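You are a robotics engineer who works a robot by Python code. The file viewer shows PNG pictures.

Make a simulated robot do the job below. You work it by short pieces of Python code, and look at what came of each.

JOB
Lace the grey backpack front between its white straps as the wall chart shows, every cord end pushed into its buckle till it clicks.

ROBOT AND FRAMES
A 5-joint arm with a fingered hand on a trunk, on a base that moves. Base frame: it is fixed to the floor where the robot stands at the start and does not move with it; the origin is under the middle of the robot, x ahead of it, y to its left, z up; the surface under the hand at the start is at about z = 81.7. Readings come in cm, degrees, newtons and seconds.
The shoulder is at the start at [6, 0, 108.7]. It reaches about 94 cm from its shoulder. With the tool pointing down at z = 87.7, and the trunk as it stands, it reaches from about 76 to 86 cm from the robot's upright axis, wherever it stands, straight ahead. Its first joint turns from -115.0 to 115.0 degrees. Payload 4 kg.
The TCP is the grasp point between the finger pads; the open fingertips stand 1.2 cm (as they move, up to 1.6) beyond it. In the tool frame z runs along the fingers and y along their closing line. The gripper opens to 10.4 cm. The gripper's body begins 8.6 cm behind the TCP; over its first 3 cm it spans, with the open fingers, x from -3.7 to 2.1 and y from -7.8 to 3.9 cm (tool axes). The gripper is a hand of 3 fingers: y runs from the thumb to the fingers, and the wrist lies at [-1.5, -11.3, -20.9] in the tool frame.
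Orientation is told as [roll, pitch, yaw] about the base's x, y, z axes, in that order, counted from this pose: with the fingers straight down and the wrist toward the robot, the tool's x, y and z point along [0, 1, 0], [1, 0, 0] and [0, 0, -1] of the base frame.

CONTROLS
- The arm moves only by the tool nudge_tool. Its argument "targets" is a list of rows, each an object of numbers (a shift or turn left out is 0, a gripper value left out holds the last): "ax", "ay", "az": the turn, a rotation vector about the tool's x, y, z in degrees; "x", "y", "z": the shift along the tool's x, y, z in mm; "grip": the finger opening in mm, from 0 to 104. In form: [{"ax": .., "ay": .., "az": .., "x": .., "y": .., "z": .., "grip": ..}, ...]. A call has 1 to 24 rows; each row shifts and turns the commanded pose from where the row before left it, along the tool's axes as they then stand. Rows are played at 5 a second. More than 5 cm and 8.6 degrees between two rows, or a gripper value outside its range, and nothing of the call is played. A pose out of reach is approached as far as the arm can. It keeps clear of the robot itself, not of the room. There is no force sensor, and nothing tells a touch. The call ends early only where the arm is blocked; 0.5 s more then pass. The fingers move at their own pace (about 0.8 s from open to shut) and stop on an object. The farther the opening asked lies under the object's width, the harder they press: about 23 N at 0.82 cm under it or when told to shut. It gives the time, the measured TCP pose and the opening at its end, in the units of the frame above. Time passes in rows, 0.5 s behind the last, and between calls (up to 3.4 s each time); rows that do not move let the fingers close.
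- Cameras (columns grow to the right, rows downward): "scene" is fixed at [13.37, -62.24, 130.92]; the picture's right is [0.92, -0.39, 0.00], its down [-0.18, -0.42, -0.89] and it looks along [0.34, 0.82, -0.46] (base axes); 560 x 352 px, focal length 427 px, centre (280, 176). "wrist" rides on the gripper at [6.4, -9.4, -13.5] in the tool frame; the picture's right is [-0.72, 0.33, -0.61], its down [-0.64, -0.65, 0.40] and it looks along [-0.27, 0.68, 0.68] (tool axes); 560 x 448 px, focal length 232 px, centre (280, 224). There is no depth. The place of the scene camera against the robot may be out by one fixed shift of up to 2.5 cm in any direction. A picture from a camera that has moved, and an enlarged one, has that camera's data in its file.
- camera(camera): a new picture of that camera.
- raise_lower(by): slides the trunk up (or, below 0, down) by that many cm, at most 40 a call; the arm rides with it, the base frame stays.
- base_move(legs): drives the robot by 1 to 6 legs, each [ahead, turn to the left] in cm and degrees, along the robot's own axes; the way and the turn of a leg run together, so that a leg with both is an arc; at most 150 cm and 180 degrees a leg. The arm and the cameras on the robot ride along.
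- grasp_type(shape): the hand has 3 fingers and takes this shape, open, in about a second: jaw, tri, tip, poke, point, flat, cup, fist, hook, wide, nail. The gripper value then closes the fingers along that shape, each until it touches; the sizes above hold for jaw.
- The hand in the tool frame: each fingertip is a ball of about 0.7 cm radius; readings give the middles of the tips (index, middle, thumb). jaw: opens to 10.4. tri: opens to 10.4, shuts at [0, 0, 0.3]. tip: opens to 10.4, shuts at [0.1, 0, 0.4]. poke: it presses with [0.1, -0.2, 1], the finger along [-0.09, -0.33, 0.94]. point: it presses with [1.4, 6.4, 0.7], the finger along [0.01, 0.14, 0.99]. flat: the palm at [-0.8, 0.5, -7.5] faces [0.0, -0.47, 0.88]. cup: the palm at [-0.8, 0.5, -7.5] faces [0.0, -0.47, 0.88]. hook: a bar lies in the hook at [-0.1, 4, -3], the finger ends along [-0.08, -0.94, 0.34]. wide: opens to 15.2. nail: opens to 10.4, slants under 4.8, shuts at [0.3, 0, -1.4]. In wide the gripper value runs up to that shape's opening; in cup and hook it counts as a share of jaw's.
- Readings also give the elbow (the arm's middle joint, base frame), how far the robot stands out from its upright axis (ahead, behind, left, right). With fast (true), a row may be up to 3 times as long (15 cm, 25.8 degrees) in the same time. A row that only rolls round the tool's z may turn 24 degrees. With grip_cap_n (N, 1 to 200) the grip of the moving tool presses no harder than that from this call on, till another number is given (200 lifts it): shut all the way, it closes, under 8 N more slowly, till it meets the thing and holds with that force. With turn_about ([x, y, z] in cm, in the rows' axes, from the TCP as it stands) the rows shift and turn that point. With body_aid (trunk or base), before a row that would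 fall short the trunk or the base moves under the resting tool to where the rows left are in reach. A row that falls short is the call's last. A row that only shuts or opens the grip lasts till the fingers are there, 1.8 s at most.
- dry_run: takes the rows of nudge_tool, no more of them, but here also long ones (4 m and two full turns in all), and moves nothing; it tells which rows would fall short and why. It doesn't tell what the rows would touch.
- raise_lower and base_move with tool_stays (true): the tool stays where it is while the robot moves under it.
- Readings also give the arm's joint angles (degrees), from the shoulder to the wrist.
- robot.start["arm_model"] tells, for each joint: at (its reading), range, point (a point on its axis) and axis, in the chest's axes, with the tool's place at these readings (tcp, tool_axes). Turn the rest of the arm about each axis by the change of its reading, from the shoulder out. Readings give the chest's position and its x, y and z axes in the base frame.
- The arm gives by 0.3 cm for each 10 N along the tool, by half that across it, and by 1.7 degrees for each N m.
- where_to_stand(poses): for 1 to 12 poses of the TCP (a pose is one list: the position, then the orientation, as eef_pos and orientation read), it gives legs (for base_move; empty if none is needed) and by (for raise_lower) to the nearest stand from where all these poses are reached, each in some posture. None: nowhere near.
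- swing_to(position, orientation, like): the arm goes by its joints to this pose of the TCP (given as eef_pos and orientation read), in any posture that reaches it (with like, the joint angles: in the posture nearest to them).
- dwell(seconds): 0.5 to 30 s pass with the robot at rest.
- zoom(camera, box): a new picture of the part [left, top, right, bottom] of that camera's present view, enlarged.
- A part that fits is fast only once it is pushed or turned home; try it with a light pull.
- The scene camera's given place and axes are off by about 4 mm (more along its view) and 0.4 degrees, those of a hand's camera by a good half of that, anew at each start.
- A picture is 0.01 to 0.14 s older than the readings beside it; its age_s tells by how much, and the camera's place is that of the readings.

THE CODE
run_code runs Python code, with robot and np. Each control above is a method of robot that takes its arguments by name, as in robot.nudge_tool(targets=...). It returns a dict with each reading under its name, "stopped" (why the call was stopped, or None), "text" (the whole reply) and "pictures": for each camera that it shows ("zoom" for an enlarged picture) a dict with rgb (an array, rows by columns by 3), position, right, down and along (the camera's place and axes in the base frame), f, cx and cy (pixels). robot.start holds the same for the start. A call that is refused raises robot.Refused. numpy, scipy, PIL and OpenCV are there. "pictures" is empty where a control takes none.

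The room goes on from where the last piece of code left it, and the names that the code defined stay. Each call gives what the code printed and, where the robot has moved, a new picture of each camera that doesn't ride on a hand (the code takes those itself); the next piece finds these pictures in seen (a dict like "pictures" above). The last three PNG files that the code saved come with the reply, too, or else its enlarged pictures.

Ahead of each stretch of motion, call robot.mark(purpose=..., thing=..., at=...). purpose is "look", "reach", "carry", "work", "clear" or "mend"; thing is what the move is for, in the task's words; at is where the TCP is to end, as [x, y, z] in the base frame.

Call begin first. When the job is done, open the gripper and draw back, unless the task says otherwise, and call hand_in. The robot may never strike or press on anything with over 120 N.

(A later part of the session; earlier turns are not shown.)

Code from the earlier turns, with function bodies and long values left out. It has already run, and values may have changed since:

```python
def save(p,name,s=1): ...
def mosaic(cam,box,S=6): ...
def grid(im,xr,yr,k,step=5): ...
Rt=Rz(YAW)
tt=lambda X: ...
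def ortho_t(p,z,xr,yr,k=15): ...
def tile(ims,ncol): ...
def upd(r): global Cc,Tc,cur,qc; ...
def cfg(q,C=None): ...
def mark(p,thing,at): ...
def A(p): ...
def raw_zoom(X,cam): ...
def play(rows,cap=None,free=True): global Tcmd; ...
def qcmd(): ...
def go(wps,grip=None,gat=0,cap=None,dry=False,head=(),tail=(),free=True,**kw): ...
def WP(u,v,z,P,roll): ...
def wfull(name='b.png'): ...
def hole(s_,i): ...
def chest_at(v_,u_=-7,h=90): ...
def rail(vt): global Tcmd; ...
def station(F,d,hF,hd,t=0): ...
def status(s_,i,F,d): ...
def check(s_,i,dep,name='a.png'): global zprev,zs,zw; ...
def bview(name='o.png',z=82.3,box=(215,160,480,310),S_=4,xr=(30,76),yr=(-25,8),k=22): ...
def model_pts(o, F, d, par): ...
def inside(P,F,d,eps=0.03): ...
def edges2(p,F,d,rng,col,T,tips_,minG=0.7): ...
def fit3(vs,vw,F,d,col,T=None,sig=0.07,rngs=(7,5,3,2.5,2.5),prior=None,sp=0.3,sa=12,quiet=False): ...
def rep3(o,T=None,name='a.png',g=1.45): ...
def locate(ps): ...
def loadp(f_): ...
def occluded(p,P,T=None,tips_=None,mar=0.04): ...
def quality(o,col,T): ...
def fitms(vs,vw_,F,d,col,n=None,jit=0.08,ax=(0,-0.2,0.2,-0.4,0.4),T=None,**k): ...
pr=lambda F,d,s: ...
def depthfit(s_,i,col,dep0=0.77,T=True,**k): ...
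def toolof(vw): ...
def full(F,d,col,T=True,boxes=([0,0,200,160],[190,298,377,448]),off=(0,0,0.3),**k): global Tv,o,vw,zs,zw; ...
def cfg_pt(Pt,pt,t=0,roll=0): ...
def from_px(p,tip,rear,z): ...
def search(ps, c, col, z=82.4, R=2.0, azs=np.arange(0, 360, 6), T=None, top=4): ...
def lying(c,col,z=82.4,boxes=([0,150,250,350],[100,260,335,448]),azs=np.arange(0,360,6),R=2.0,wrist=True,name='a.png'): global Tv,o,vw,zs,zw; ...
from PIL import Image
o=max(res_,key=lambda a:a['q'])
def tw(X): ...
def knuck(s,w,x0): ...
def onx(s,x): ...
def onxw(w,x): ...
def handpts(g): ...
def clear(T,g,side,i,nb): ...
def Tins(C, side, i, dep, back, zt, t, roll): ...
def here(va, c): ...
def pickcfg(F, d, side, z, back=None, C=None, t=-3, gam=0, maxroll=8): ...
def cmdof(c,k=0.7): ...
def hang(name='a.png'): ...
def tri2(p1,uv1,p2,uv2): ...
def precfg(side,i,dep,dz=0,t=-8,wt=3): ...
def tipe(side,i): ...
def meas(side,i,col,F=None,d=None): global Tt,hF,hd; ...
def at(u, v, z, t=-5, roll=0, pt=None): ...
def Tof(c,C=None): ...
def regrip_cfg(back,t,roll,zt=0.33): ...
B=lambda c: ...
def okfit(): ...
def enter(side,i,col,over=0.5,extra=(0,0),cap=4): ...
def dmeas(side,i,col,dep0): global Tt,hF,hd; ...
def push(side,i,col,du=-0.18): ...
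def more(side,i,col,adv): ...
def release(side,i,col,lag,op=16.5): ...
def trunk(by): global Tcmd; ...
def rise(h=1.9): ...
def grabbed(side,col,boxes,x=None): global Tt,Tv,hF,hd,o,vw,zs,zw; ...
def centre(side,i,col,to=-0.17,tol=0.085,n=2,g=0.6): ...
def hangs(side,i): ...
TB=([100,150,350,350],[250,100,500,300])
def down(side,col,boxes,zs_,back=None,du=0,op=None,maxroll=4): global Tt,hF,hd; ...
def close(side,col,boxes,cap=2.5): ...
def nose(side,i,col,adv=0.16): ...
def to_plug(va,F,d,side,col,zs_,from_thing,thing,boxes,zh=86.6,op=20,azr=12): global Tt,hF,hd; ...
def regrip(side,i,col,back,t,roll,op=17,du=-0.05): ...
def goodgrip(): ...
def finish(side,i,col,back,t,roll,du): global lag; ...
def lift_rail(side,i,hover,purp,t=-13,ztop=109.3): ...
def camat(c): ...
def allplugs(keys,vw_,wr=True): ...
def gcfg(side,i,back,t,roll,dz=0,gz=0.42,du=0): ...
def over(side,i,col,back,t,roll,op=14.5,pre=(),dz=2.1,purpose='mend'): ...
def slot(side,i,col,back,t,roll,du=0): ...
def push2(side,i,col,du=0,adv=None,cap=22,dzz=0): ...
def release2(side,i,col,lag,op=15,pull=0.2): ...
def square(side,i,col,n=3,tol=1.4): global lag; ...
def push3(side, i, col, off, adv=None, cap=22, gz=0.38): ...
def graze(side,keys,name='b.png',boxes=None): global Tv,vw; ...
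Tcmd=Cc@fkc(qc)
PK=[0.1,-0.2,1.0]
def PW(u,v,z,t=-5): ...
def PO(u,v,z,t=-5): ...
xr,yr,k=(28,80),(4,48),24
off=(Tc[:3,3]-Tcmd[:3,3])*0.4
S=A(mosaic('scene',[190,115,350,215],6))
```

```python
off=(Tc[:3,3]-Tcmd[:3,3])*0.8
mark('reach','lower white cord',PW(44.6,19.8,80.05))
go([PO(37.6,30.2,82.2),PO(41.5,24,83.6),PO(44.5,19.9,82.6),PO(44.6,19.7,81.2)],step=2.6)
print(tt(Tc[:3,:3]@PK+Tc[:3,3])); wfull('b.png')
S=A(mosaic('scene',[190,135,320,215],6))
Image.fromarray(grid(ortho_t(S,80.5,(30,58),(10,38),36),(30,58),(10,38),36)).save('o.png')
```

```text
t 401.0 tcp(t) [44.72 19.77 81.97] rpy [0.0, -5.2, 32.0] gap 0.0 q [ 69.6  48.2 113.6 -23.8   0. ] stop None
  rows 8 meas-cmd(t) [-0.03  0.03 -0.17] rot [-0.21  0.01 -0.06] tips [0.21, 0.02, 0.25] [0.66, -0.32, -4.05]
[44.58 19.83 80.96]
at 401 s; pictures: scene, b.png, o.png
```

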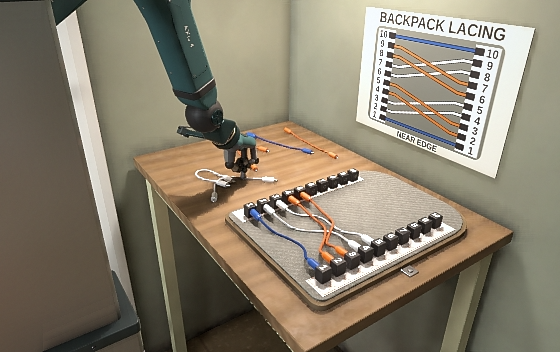

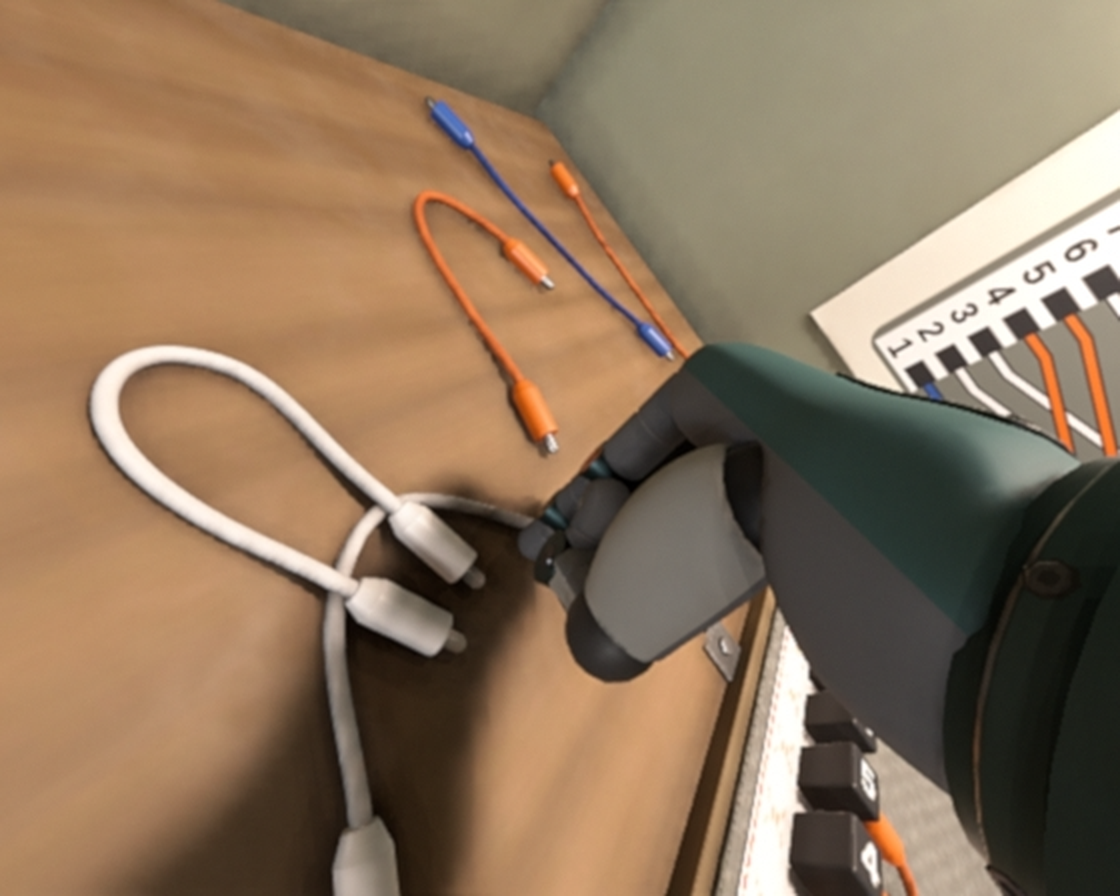

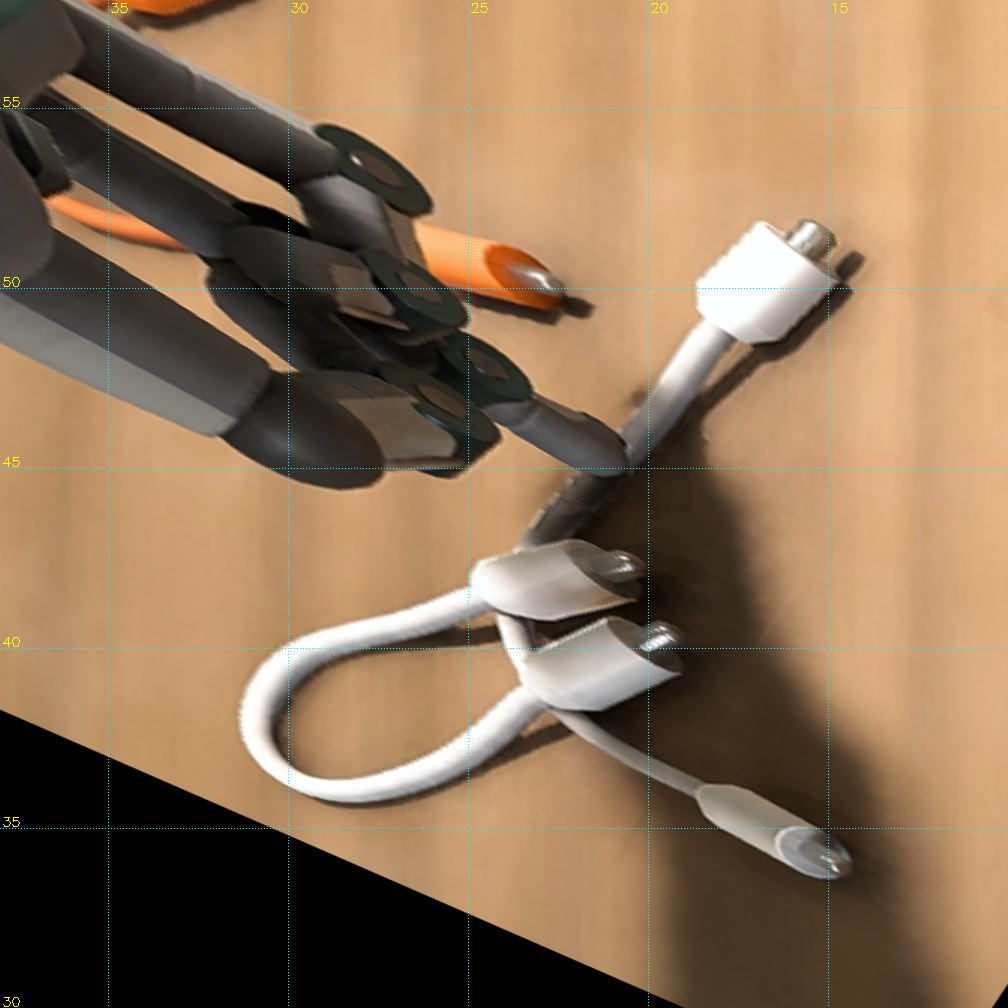

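```python
off=(Tc[:3,3]-Tcmd[:3,3])*0.0+np.array([0,0,0.08])
mark('work','lower white cord, drawn clear and crosswise',PW(45.1,27.3,80.05))
go([PO(44.6,19.9,80.15),PO(44.7,21.5,80.05),PO(45.1,27.3,80.05),PO(45.0,26.9,81.5),PO(44.0,25.0,85.5)],step=2.0)
print(tt(Tc[:3,:3]@PK+Tc[:3,3])); wfull('b.png')
S=A(mosaic('scene',[190,135,320,215],6))
Image.fromarray(grid(ortho_t(S,80.5,(30,58),(10,38),36),(30,58),(10,38),36)).save('o.png')
```

```text
t 403.3 tcp(t) [44.17 24.94 86.32] rpy [0.1, -5.3, 37.0] gap 0.0 q [ 64.7  42.9 112.5 -17.6   0. ] stop None
  rows 9 meas-cmd(t) [ 0.02 -0.02 -0.11] rot [-0.32  0.09  0.07] tips [0.21, 0.02, 0.25] [0.66, -0.32, -4.05]
[44.03 24.98 85.31]
at 404 s; pictures: scene, b.png, o.png
```

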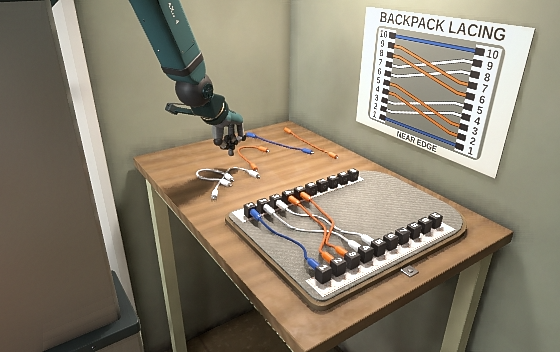

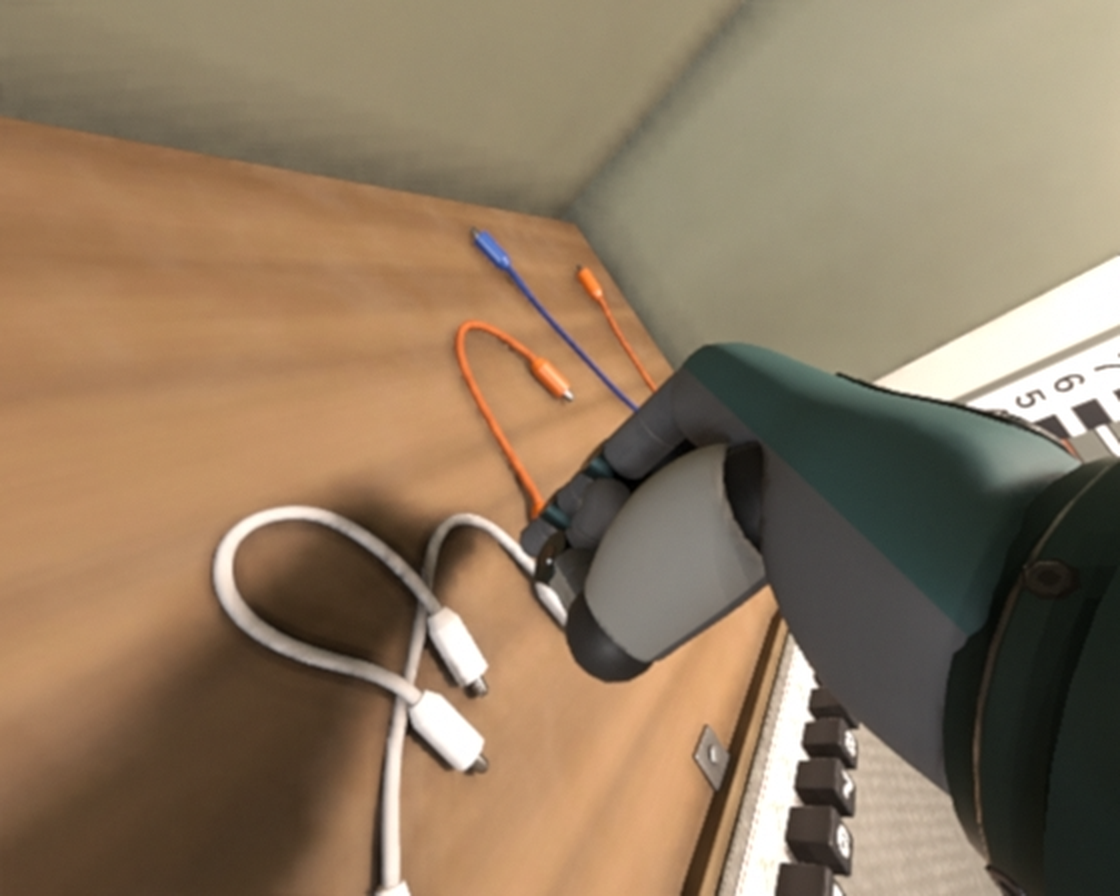

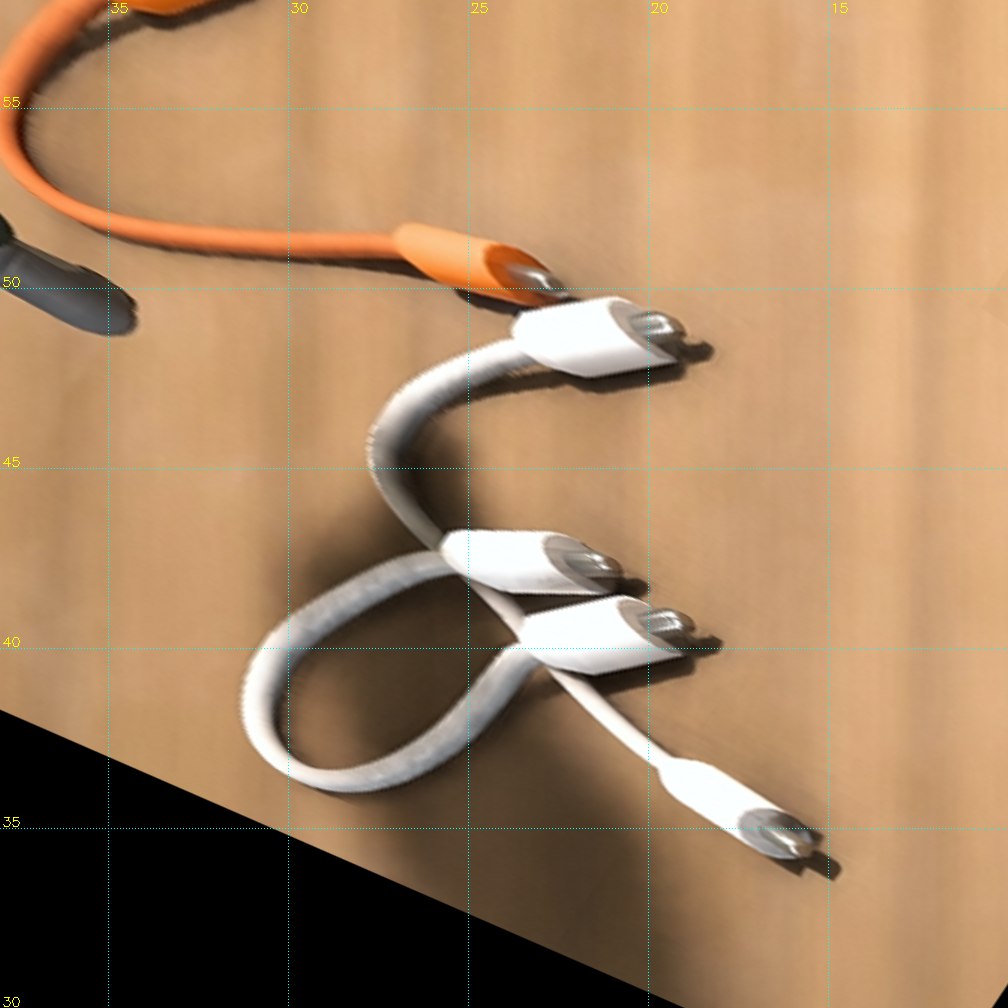

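```python
off=np.array([0,0,0.0])
mark('work','upper white cord, one end drawn aside',PW(32.8,28,80.05))
go([PO(39.6,26.4,83.0),PO(39.0,26.6,80.45),PO(37.8,26.8,80.05),PO(32.8,28.0,80.0),PO(33.3,27.9,81.6),PO(38,25.5,85.5)],step=2.0)
print(tt(Tc[:3,:3]@PK+Tc[:3,3])); wfull('b.png')
S=A(mosaic('scene',[180,135,310,215],6))
Image.fromarray(grid(ortho_t(S,80.5,(28,56),(10,38),36),(28,56),(10,38),36)).save('o.png')
```

```text
t 407.2 tcp(t) [38.15 25.65 86.76] rpy [-0.1, -5.1, 40.6] gap 0.0 q [ 61.2  38.1 122.8 -23.2   0. ] stop None
  rows 13 meas-cmd(t) [0.01 0.18 0.25] rot [-0.11 -0.09 -0.22] tips [0.21, 0.02, 0.25] [0.66, -0.32, -4.05]
[38.01 25.68 85.75]
at 407 s; pictures: scene, b.png, o.png
```

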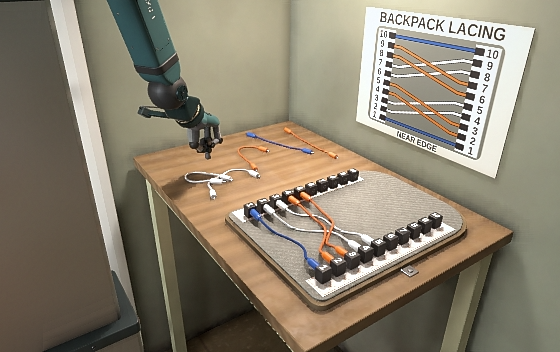

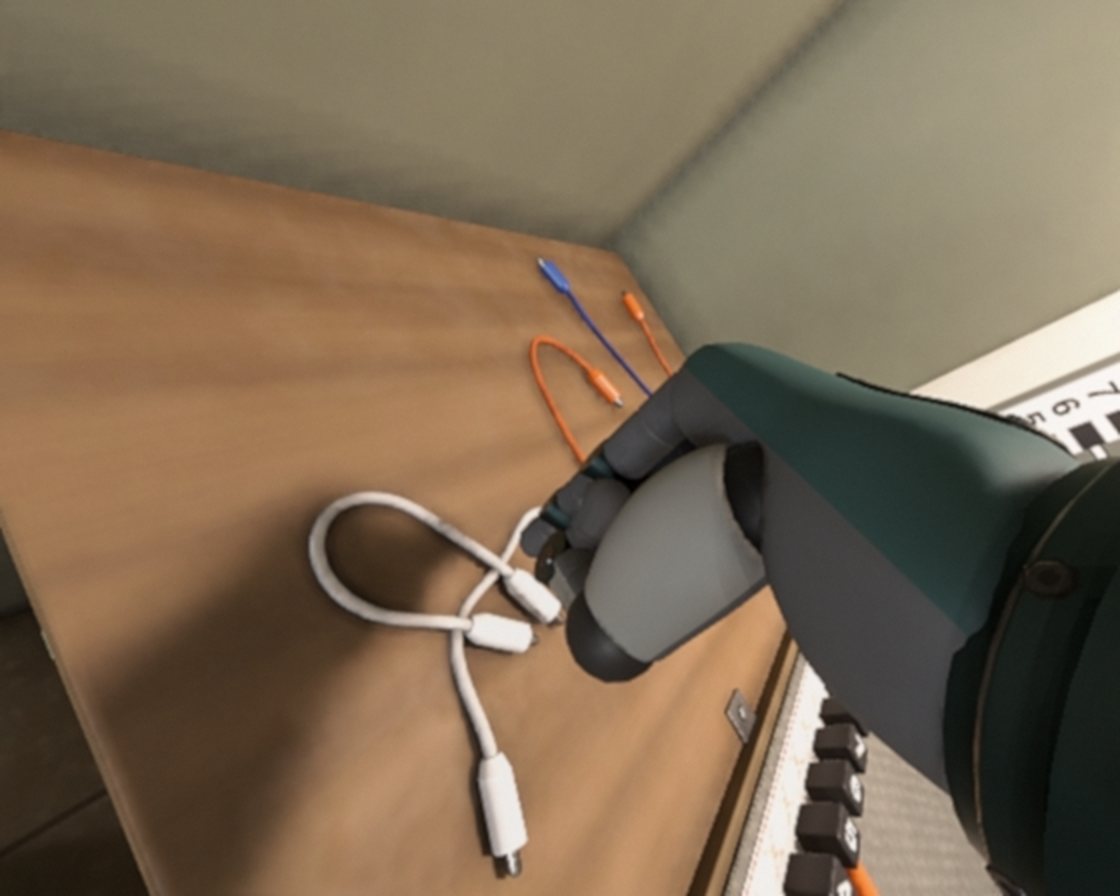

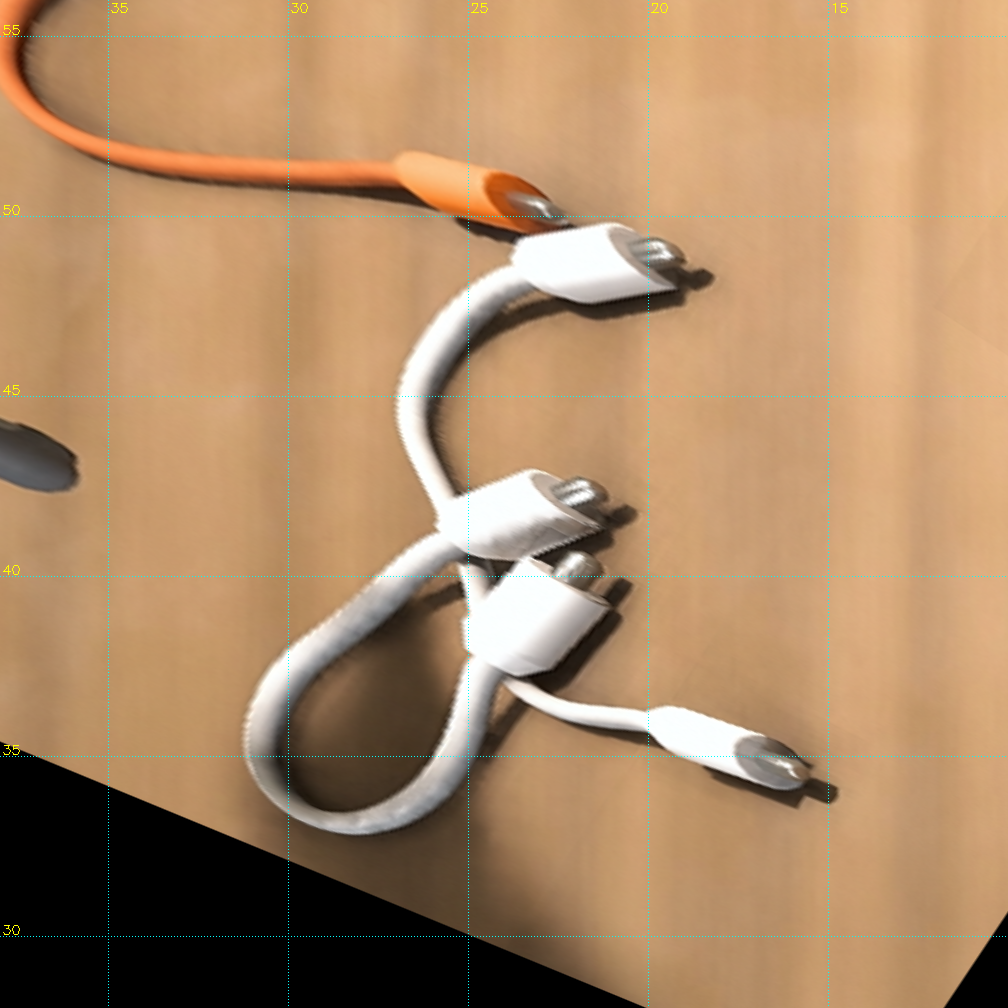

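```python
hF,hd,Tt=lying(Rt@[41.7,23.8,80.65],'w',z=80.66,boxes=TB,azs=np.arange(-86,-53,4),R=0.8)
F,d=o['F'],o['d']
for v_ in (-6.6,-2,2,6): print(v_,end=' '); pickcfg(F,d,-1,81.19,back=1.7,C=chest_at(v_),maxroll=4)
```

```text
no features
fit [(62.2, 117), (63.7, 100)]
F [42.04 22.01 80.63] azel [-66.5  -1.7] shift(t) [ 0.12 -0.13  0.01] | tool F [-4.97  1.08  6.07] mid [-3.53  1.21  6.04] d [-99.6  -9.2   2.1]
-6.6 pick roll 0 in-hand yaw -1.6 err 0.00
-2 pick roll 0 in-hand yaw 3.0 err 0.00
2 pick roll -2 in-hand yaw 5.5 err 0.00
6 pick roll -4 in-hand yaw 8.1 err 0.00
at 407 s; pictures: a.png
```

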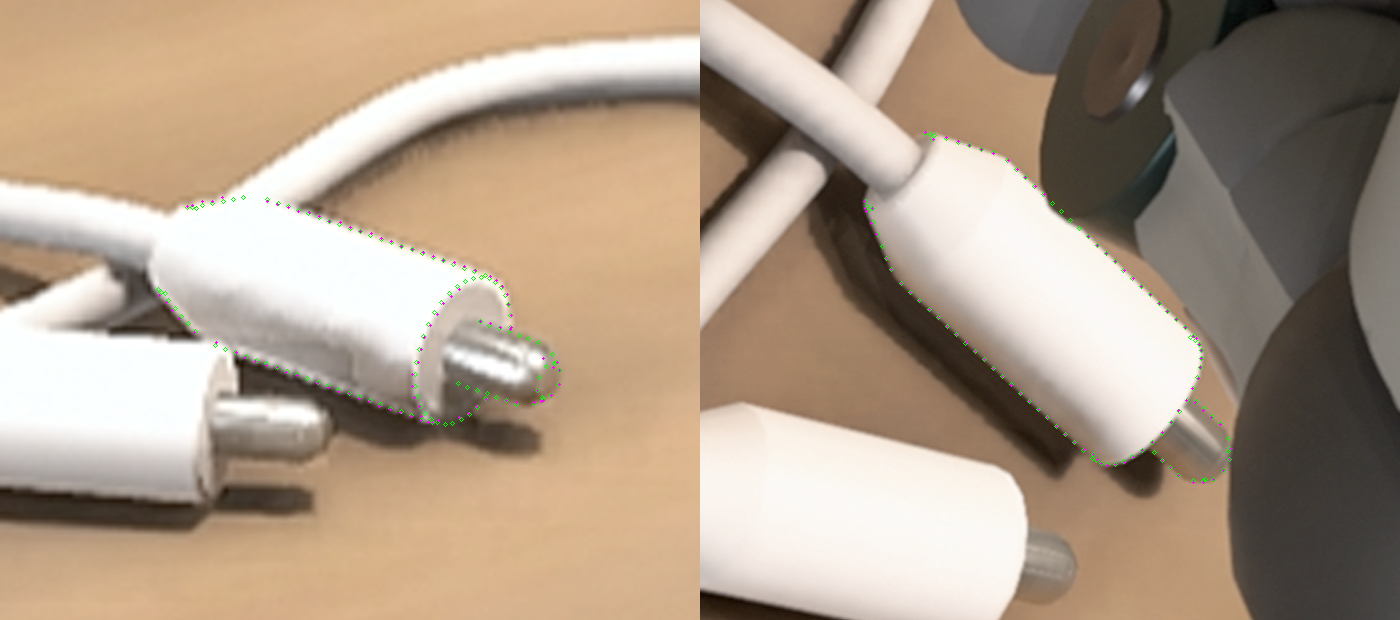

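```python
cp=pickcfg(F,d,-1,81.19,back=1.7,maxroll=4); ch=cp.copy(); ch[2]=83.6
mark('reach','white cord for L6-R8',cp)
upd(robot.grasp_type(shape='jaw')); print(cur['fingertips'])
c0=cfg(qcmd()); c1=c0*0.35+ch*0.65; c1[2]=85.6
go([c1,ch],grip=19,step=1.2,tail=[{}])
hF,hd,Tt=lying(F-1.3*d,'w',z=80.64,boxes=TB,azs=np.arange(-74,-57,4),R=0.6); print(cur['fingertips'])
```

```text
pick roll 0 in-hand yaw -1.7 err 0.00
[[0.54, 5.51, 0.33], [-1.1, 5.14, 0.54], [-0.05, -5.71, 0.27]]
t 410.4 tcp(t) [41.33 23.57 83.48] rpy [-0.1, -3.2, 37.2] gap 1.92 q [ 64.7  44.6 116.4 -21.2  -0.2] stop None
  rows 7 meas-cmd(t) [ 0.01  0.01 -0.12] rot [-0.21 -0.09 -0.2 ] tips [0.59, 1.09, 0.14] [0.2, -1.06, 0.14]
located by 2 dv [-0.03 -0.09  0.02  0.07 -0.1   0.12] sd [0.07 0.07 0.06] rms 1.08
fit [(63.6, 117), (27.6, 67)]
F [42.01 21.95 80.67] azel [-66.6  -1.5] shift(t) [-0.03  0.   -0.02] | tool F [-1.73 -0.2   2.76] mid [-0.28 -0.15  2.71] d [-99.9  -3.3   3. ]
[[0.59, 1.09, 0.14], [-1.17, 1.54, 0.23], [0.2, -1.06, 0.14]]
at 410 s; pictures: scene, a.png
```

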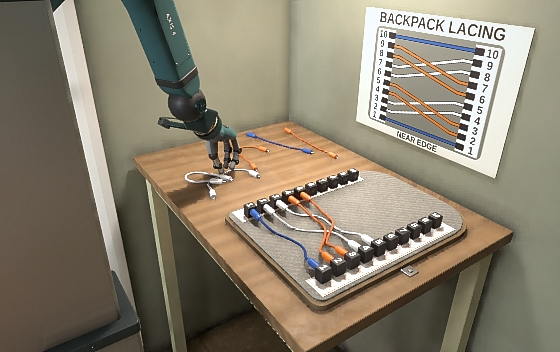

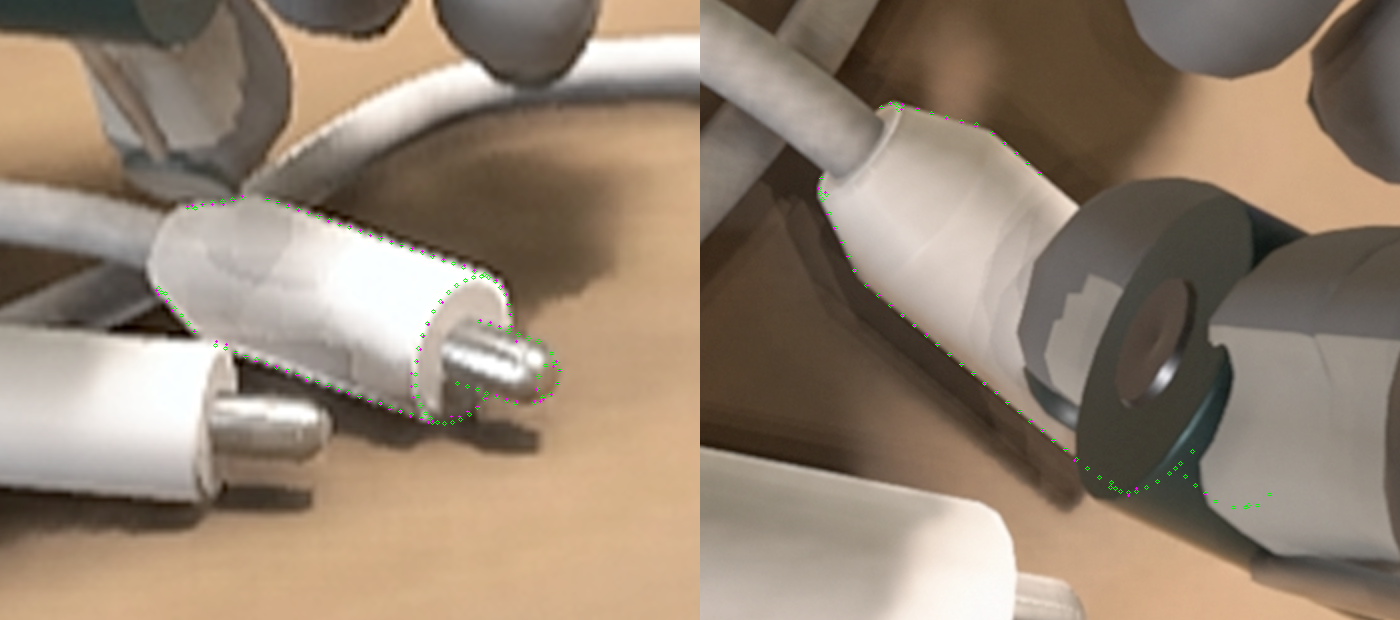

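```python
r=robot.camera(camera='wrist'); print(r['text'][:900]); save(r['pictures']['wrist'],'b.png',2)
z=raw_zoom(Tc[:3,3]+[0,0,-0.5],'wrist'); z2=raw_zoom(Tc[:3,3],'scene'); Image.fromarray(tile([z2['rgb'],z['rgb']],2)).save('a.png')
```

```text
taken
at 410 s; pictures: b.png, a.png
```

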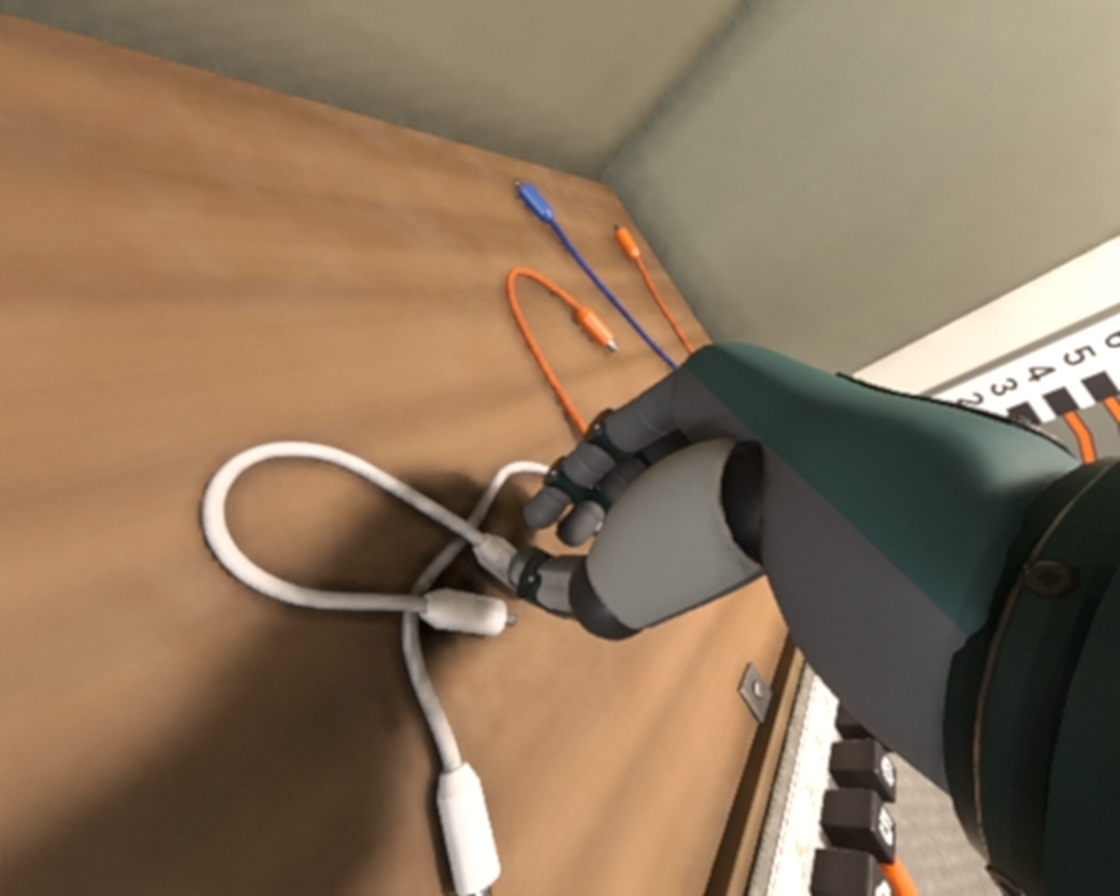

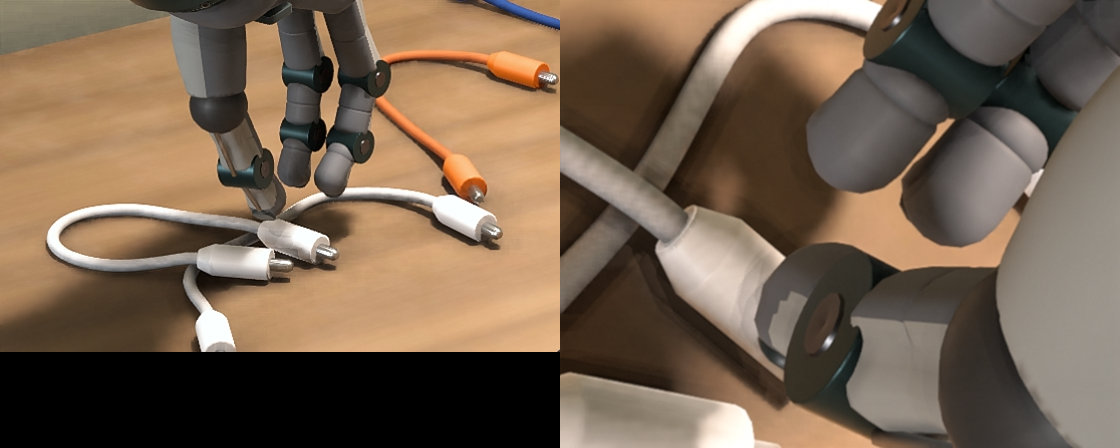

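```python
r=play([dict(grip=23)],free=False); print(r['fingertips'])
```

```text
t 411.0 tcp(t) [41.34 23.58 83.49] rpy [-0.1, -3.2, 37.2] gap 2.27 q [ 64.7  44.5 116.5 -21.2  -0.2] stop None
  rows 1 meas-cmd(t) [ 0.01  0.02 -0.07] rot [-0.17 -0.07 -0.16] tips [0.58, 1.76, 0.43] [0.03, -1.99, 0.33]
[[0.58, 1.76, 0.43], [-1.04, 1.78, 0.37], [0.03, -1.99, 0.33]]
at 411 s; pictures: scene
```

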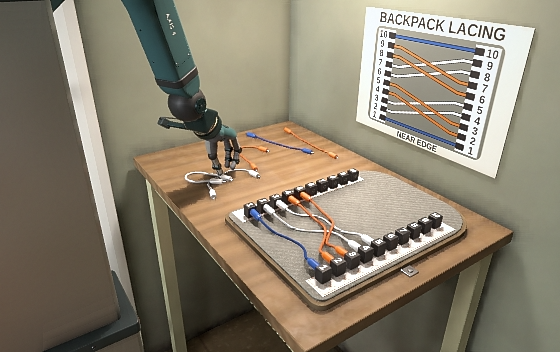

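```python
down(-1,'w',TB,81.19,back=1.7,du=0.22)
```

```text
pick roll 0 in-hand yaw -1.8 err 0.00
t 412.0 tcp(t) [41.49 23.55 81.26] rpy [0.2, -2.9, 36.5] gap 2.35 q [ 64.8  48.1 114.7 -22.7   0.4] stop None
  rows 3 meas-cmd(t) [-0.04  0.05  0.07] rot [0.09 0.18 0.36] tips [0.64, 1.95, 0.38] [-0.07, -1.84, 0.21]
located by 3 dv [-0.05 -0.03  0.03  0.03  0.07  0.11] sd [0.06 0.07 0.06] rms 0.45
fit [(52.4, 96), (35.8, 56)] q 65 sd [0.02 0.06 0.03 0.41 0.46]
F [42.02 21.96 80.66] azel [-66.2  -1.8] shift(t) [ 0.05 -0.05 -0.04] | tool F [-1.67 -0.23  0.58] mid [-0.22 -0.21  0.54] d [-100.    -1.7    2.6]
[41.5  23.56 81.26] [41.53 23.5  81.19] [[0.64, 1.95, 0.38], [-1.04, 1.78, 0.37], [-0.07, -1.84, 0.21]]
at 412 s; pictures: scene, a.png
```

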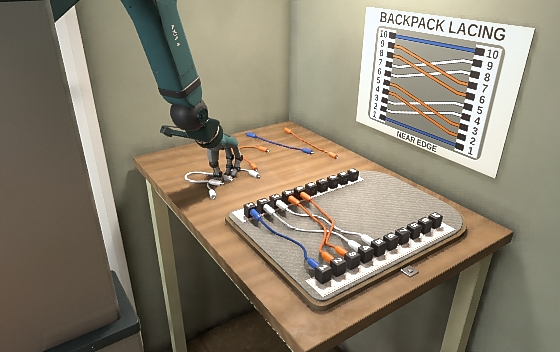

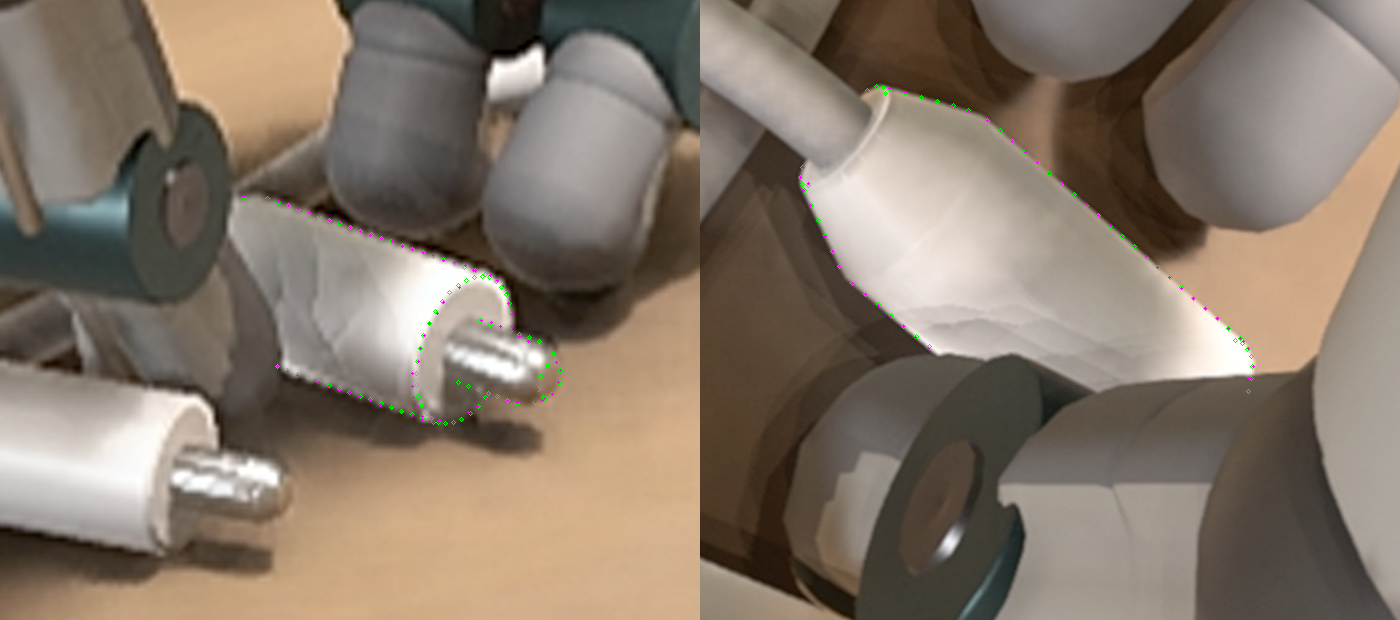

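```python
close(-1,'w',TB); goodgrip(); wfull('b.png')
```

```text
t 413.5 tcp(t) [41.36 23.59 81.32] rpy [0.2, -2.9, 36.5] gap 0.54 q [ 64.8  47.9 115.  -22.7   0.4] stop None
  rows 2 meas-cmd(t) [-0.04  0.15  0.14] rot [0.09 0.18 0.35] tips [0.66, 0.94, 0.38] [-0.01, -1.41, 0.38]
located by 3 dv [-0.02  0.01 -0.02 -0.04 -0.01  0.02] sd [0.06 0.07 0.06] rms 0.26
fit [(49.0, 94), (22.2, 39)] q 51 sd [0.02 0.07 0.04 0.57 0.54]
fit [(49.2, 94), (22.4, 39)] q 52 sd [0.02 0.07 0.04 0.56 0.54]
fit [(49.0, 94), (20.6, 40)] q 49 sd [0.02 0.07 0.04 0.58 0.54]
F [41.88 21.9  80.64] azel [-67.4  -0.5] shift(t) [ 0.03 -0.01  0.01] | tool F [-1.72 -0.18  0.76] mid [-0.27 -0.13  0.76] d [-99.9  -3.6   0.2]
[41.29 23.52 81.42] [41.4  23.44 81.18] [[0.66, 0.94, 0.38], [-1.11, 1.05, 0.37], [-0.01, -1.41, 0.38]]
grip ok True
at 413 s; pictures: scene, a.png, b.png
```

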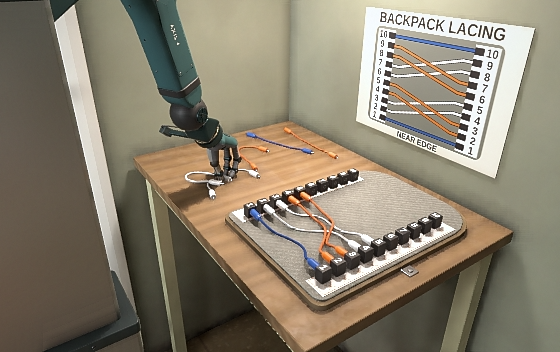

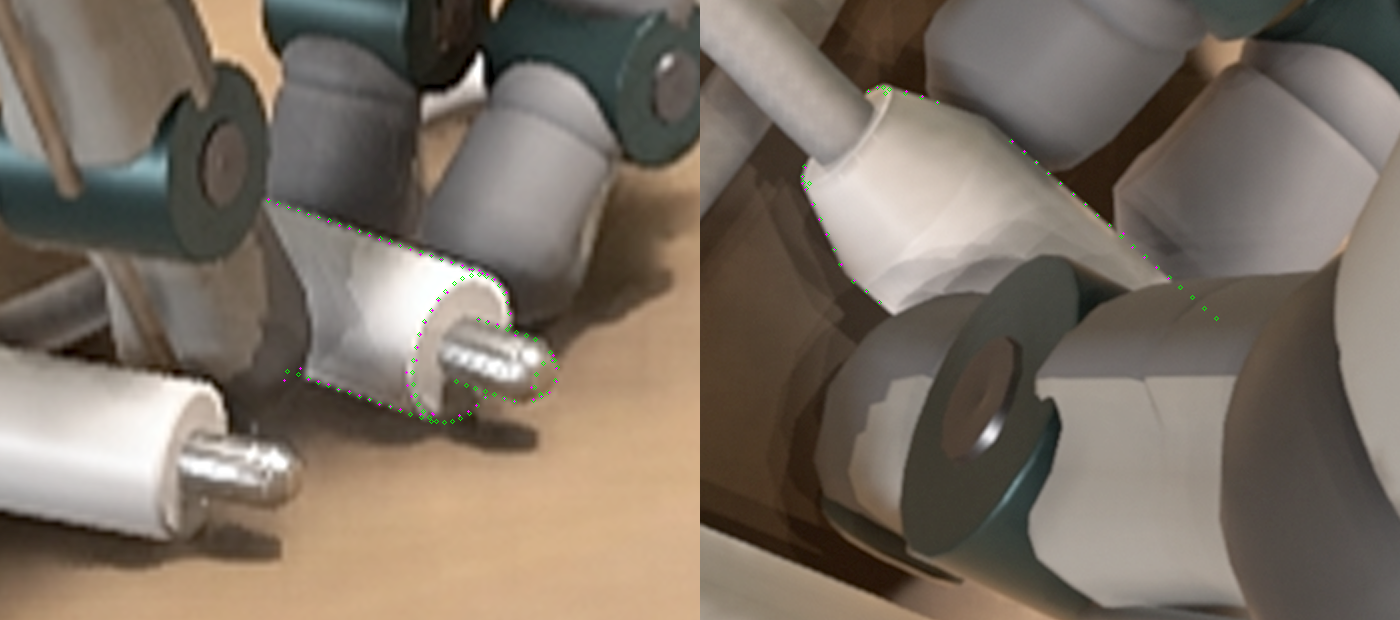

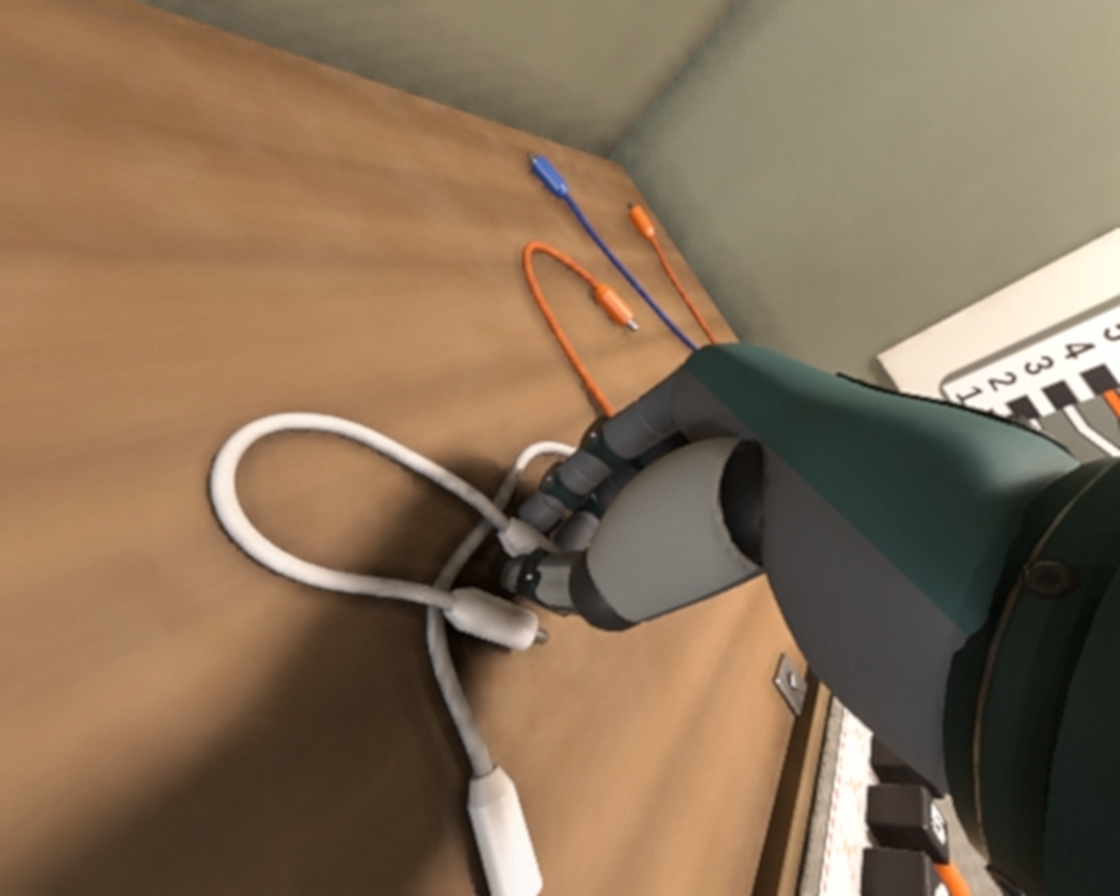

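```python
def lift2(side,i,hover,purp,t=-8,ztop=109.3,over=None):
    H,dH=hole(side,i); va,m=station(H+(0.17-.88)*dH,dH,hF,hd,t=t); print(va,m)
    ctop=here(va,WP(*hover,ztop,140,0))
    c0=cfg(qcmd()); c1=c0.copy(); c1[2]+=3; c2=c0.copy(); c2[2]=ztop-10; c3=c0*0.6+ctop*0.4; c3[2]=ztop-2
    if over is not None: c2[:2]=(Rt@[*over,0])[:2]; c3[:2]=c2[:2]*0.6+ctop[:2]*0.4
    mark('carry',purp,H-2.8*dH+[0,0,0.7])
    go([c1,c2,c3,ctop],step=3.0,free=False); print('gap',cur['finger_gap']); rail(va-0.3)
lift2(-1,8,(56.8,-2.4),'white cord for L6-R8',over=(39.5,22.5))
```

```text
-26.697333562172336 0.0014048535423806978
t 417.0 tcp(t) [ 57.13  17.43 109.2 ] rpy [0.3, -3.0, 26.2] gap 0.56 q [75.3 30.9 84.9 24.2  0.3] stop None
  rows 15 meas-cmd(t) [ 0.26  0.1  -0.13] rot [0.02 0.28 0.19] tips [0.66, 0.94, 0.38] [0.03, -1.35, 0.41]
gap 0.56
base [ -6.9  -27.51  90.42] asked -27.0 0.1 meas-cmd [ 0.15  0.04 -0.01]
t 419.0 tcp(t) [ 56.82  -2.74 109.25] rpy [0.0, -3.0, 26.8] gap 0.56 q [75.3 30.8 85.2 24.   0.2] stop None
at 419 s; pictures: scene
```

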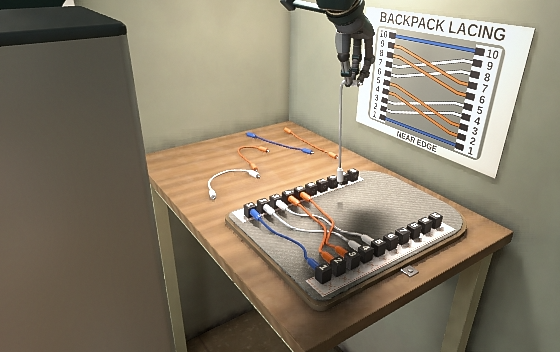

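```python
z1,z2=hang('a.png'); print(tt(Tc[:3,3]),tt(Tc[:3,3]+Tc[:3,0]*2.6), cur['finger_gap'])
S=A(mosaic('scene',[180,135,310,215],6))
Image.fromarray(grid(ortho_t(S,80.5,(28,56),(10,38),30),(28,56),(10,38),30)).save('o.png')
```

```text
[ 56.82  -2.74 109.25] [ 56.15  -0.23 109.25] 0.56
at 421 s; pictures: a.png, o.png
```

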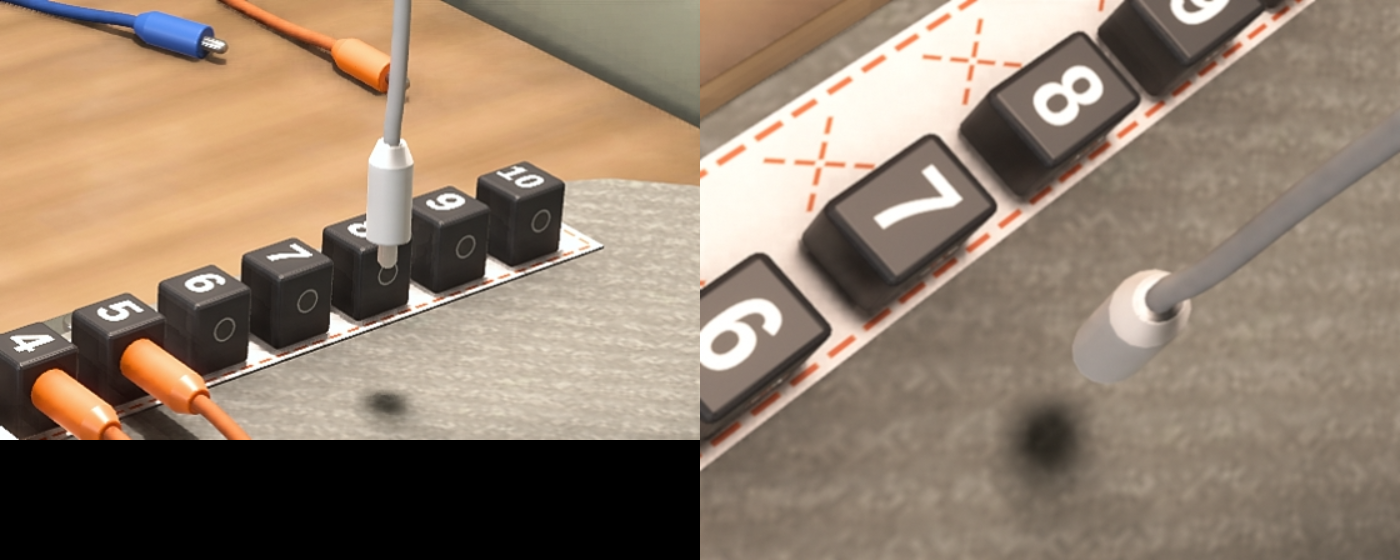

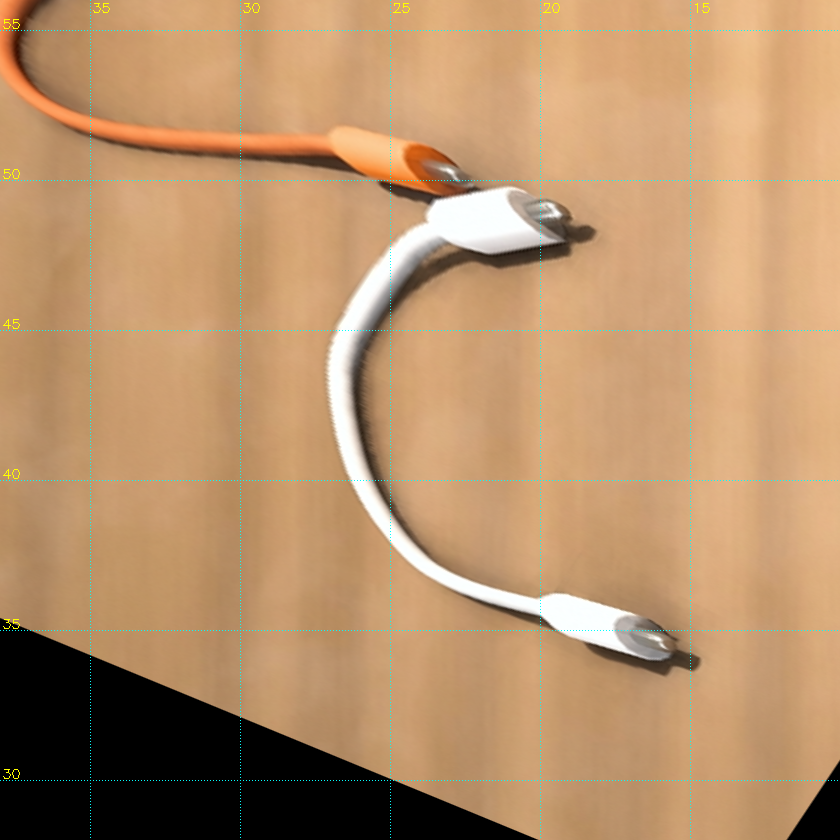

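```python
X,e=tri2(z1,np.array([389,238])/1.25,z2,np.array([1107-700,350])/1.25); print(tt(X),e)
c5=precfg(-1,8,-0.5,2.3,t=-8); c6=precfg(-1,8,-0.5,-0.05,t=-8); print(tt(c5[:3]),c5[3:],precfg.m)
W=[WP(56.7,-2.1,105.3,140,0),WP(56.6,-7.5,102,139,0),WP(57.3,-13.5,97,138,0),WP(62,-17.6,91.5,136,0),WP(61.8,-17.5,88,135,0),c5,c6]
go(W,step=2.0,free=False); meas(-1,8,'w'); wfull('b.png')
```

```text
[56.   -1.05 86.85] [-2.83  0.68  1.57 -0.09]
[ 59.13 -16.7   86.41] [134.98   0.09] 0.5513975123773989
t 425.9 tcp(t) [ 59.23 -16.36  84.  ] rpy [0.4, -8.0, 14.6] gap 0.55 q [ 87.2  54.9  92.4 -12.2   0.5] stop None
  rows 20 meas-cmd(t) [ 0.1   0.34 -0.06] rot [-0.    0.39  0.09] tips [0.66, 0.94, 0.38] [0.03, -1.35, 0.41]
located by 9 dv [ 0.08  0.09 -0.09 -0.08 -0.01 -0.08] sd [0.01 0.01 0.02] rms 0.66
fit [(44.8, 74), (18.9, 36)] q 47 sd [0.02 0.02 0.02 0.53 0.5 ]
F [ 59.27 -18.12  83.18] azel [-88.6   0.3] shift(t) [ 0. -0. -0.] | tool F [-1.73 -0.11  0.79] mid [-0.28 -0.07  0.81] d [-100.    -2.3   -1.3]
pin tip: du 0.13 dz -0.14 depth -0.80  angle 1.4
  true-cmd [ 0.05  0.31 -0.07] [[0.66, 0.94, 0.38], [-1.11, 1.05, 0.37], [0.03, -1.35, 0.41]]
at 426 s; pictures: scene, a.png, b.png
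```

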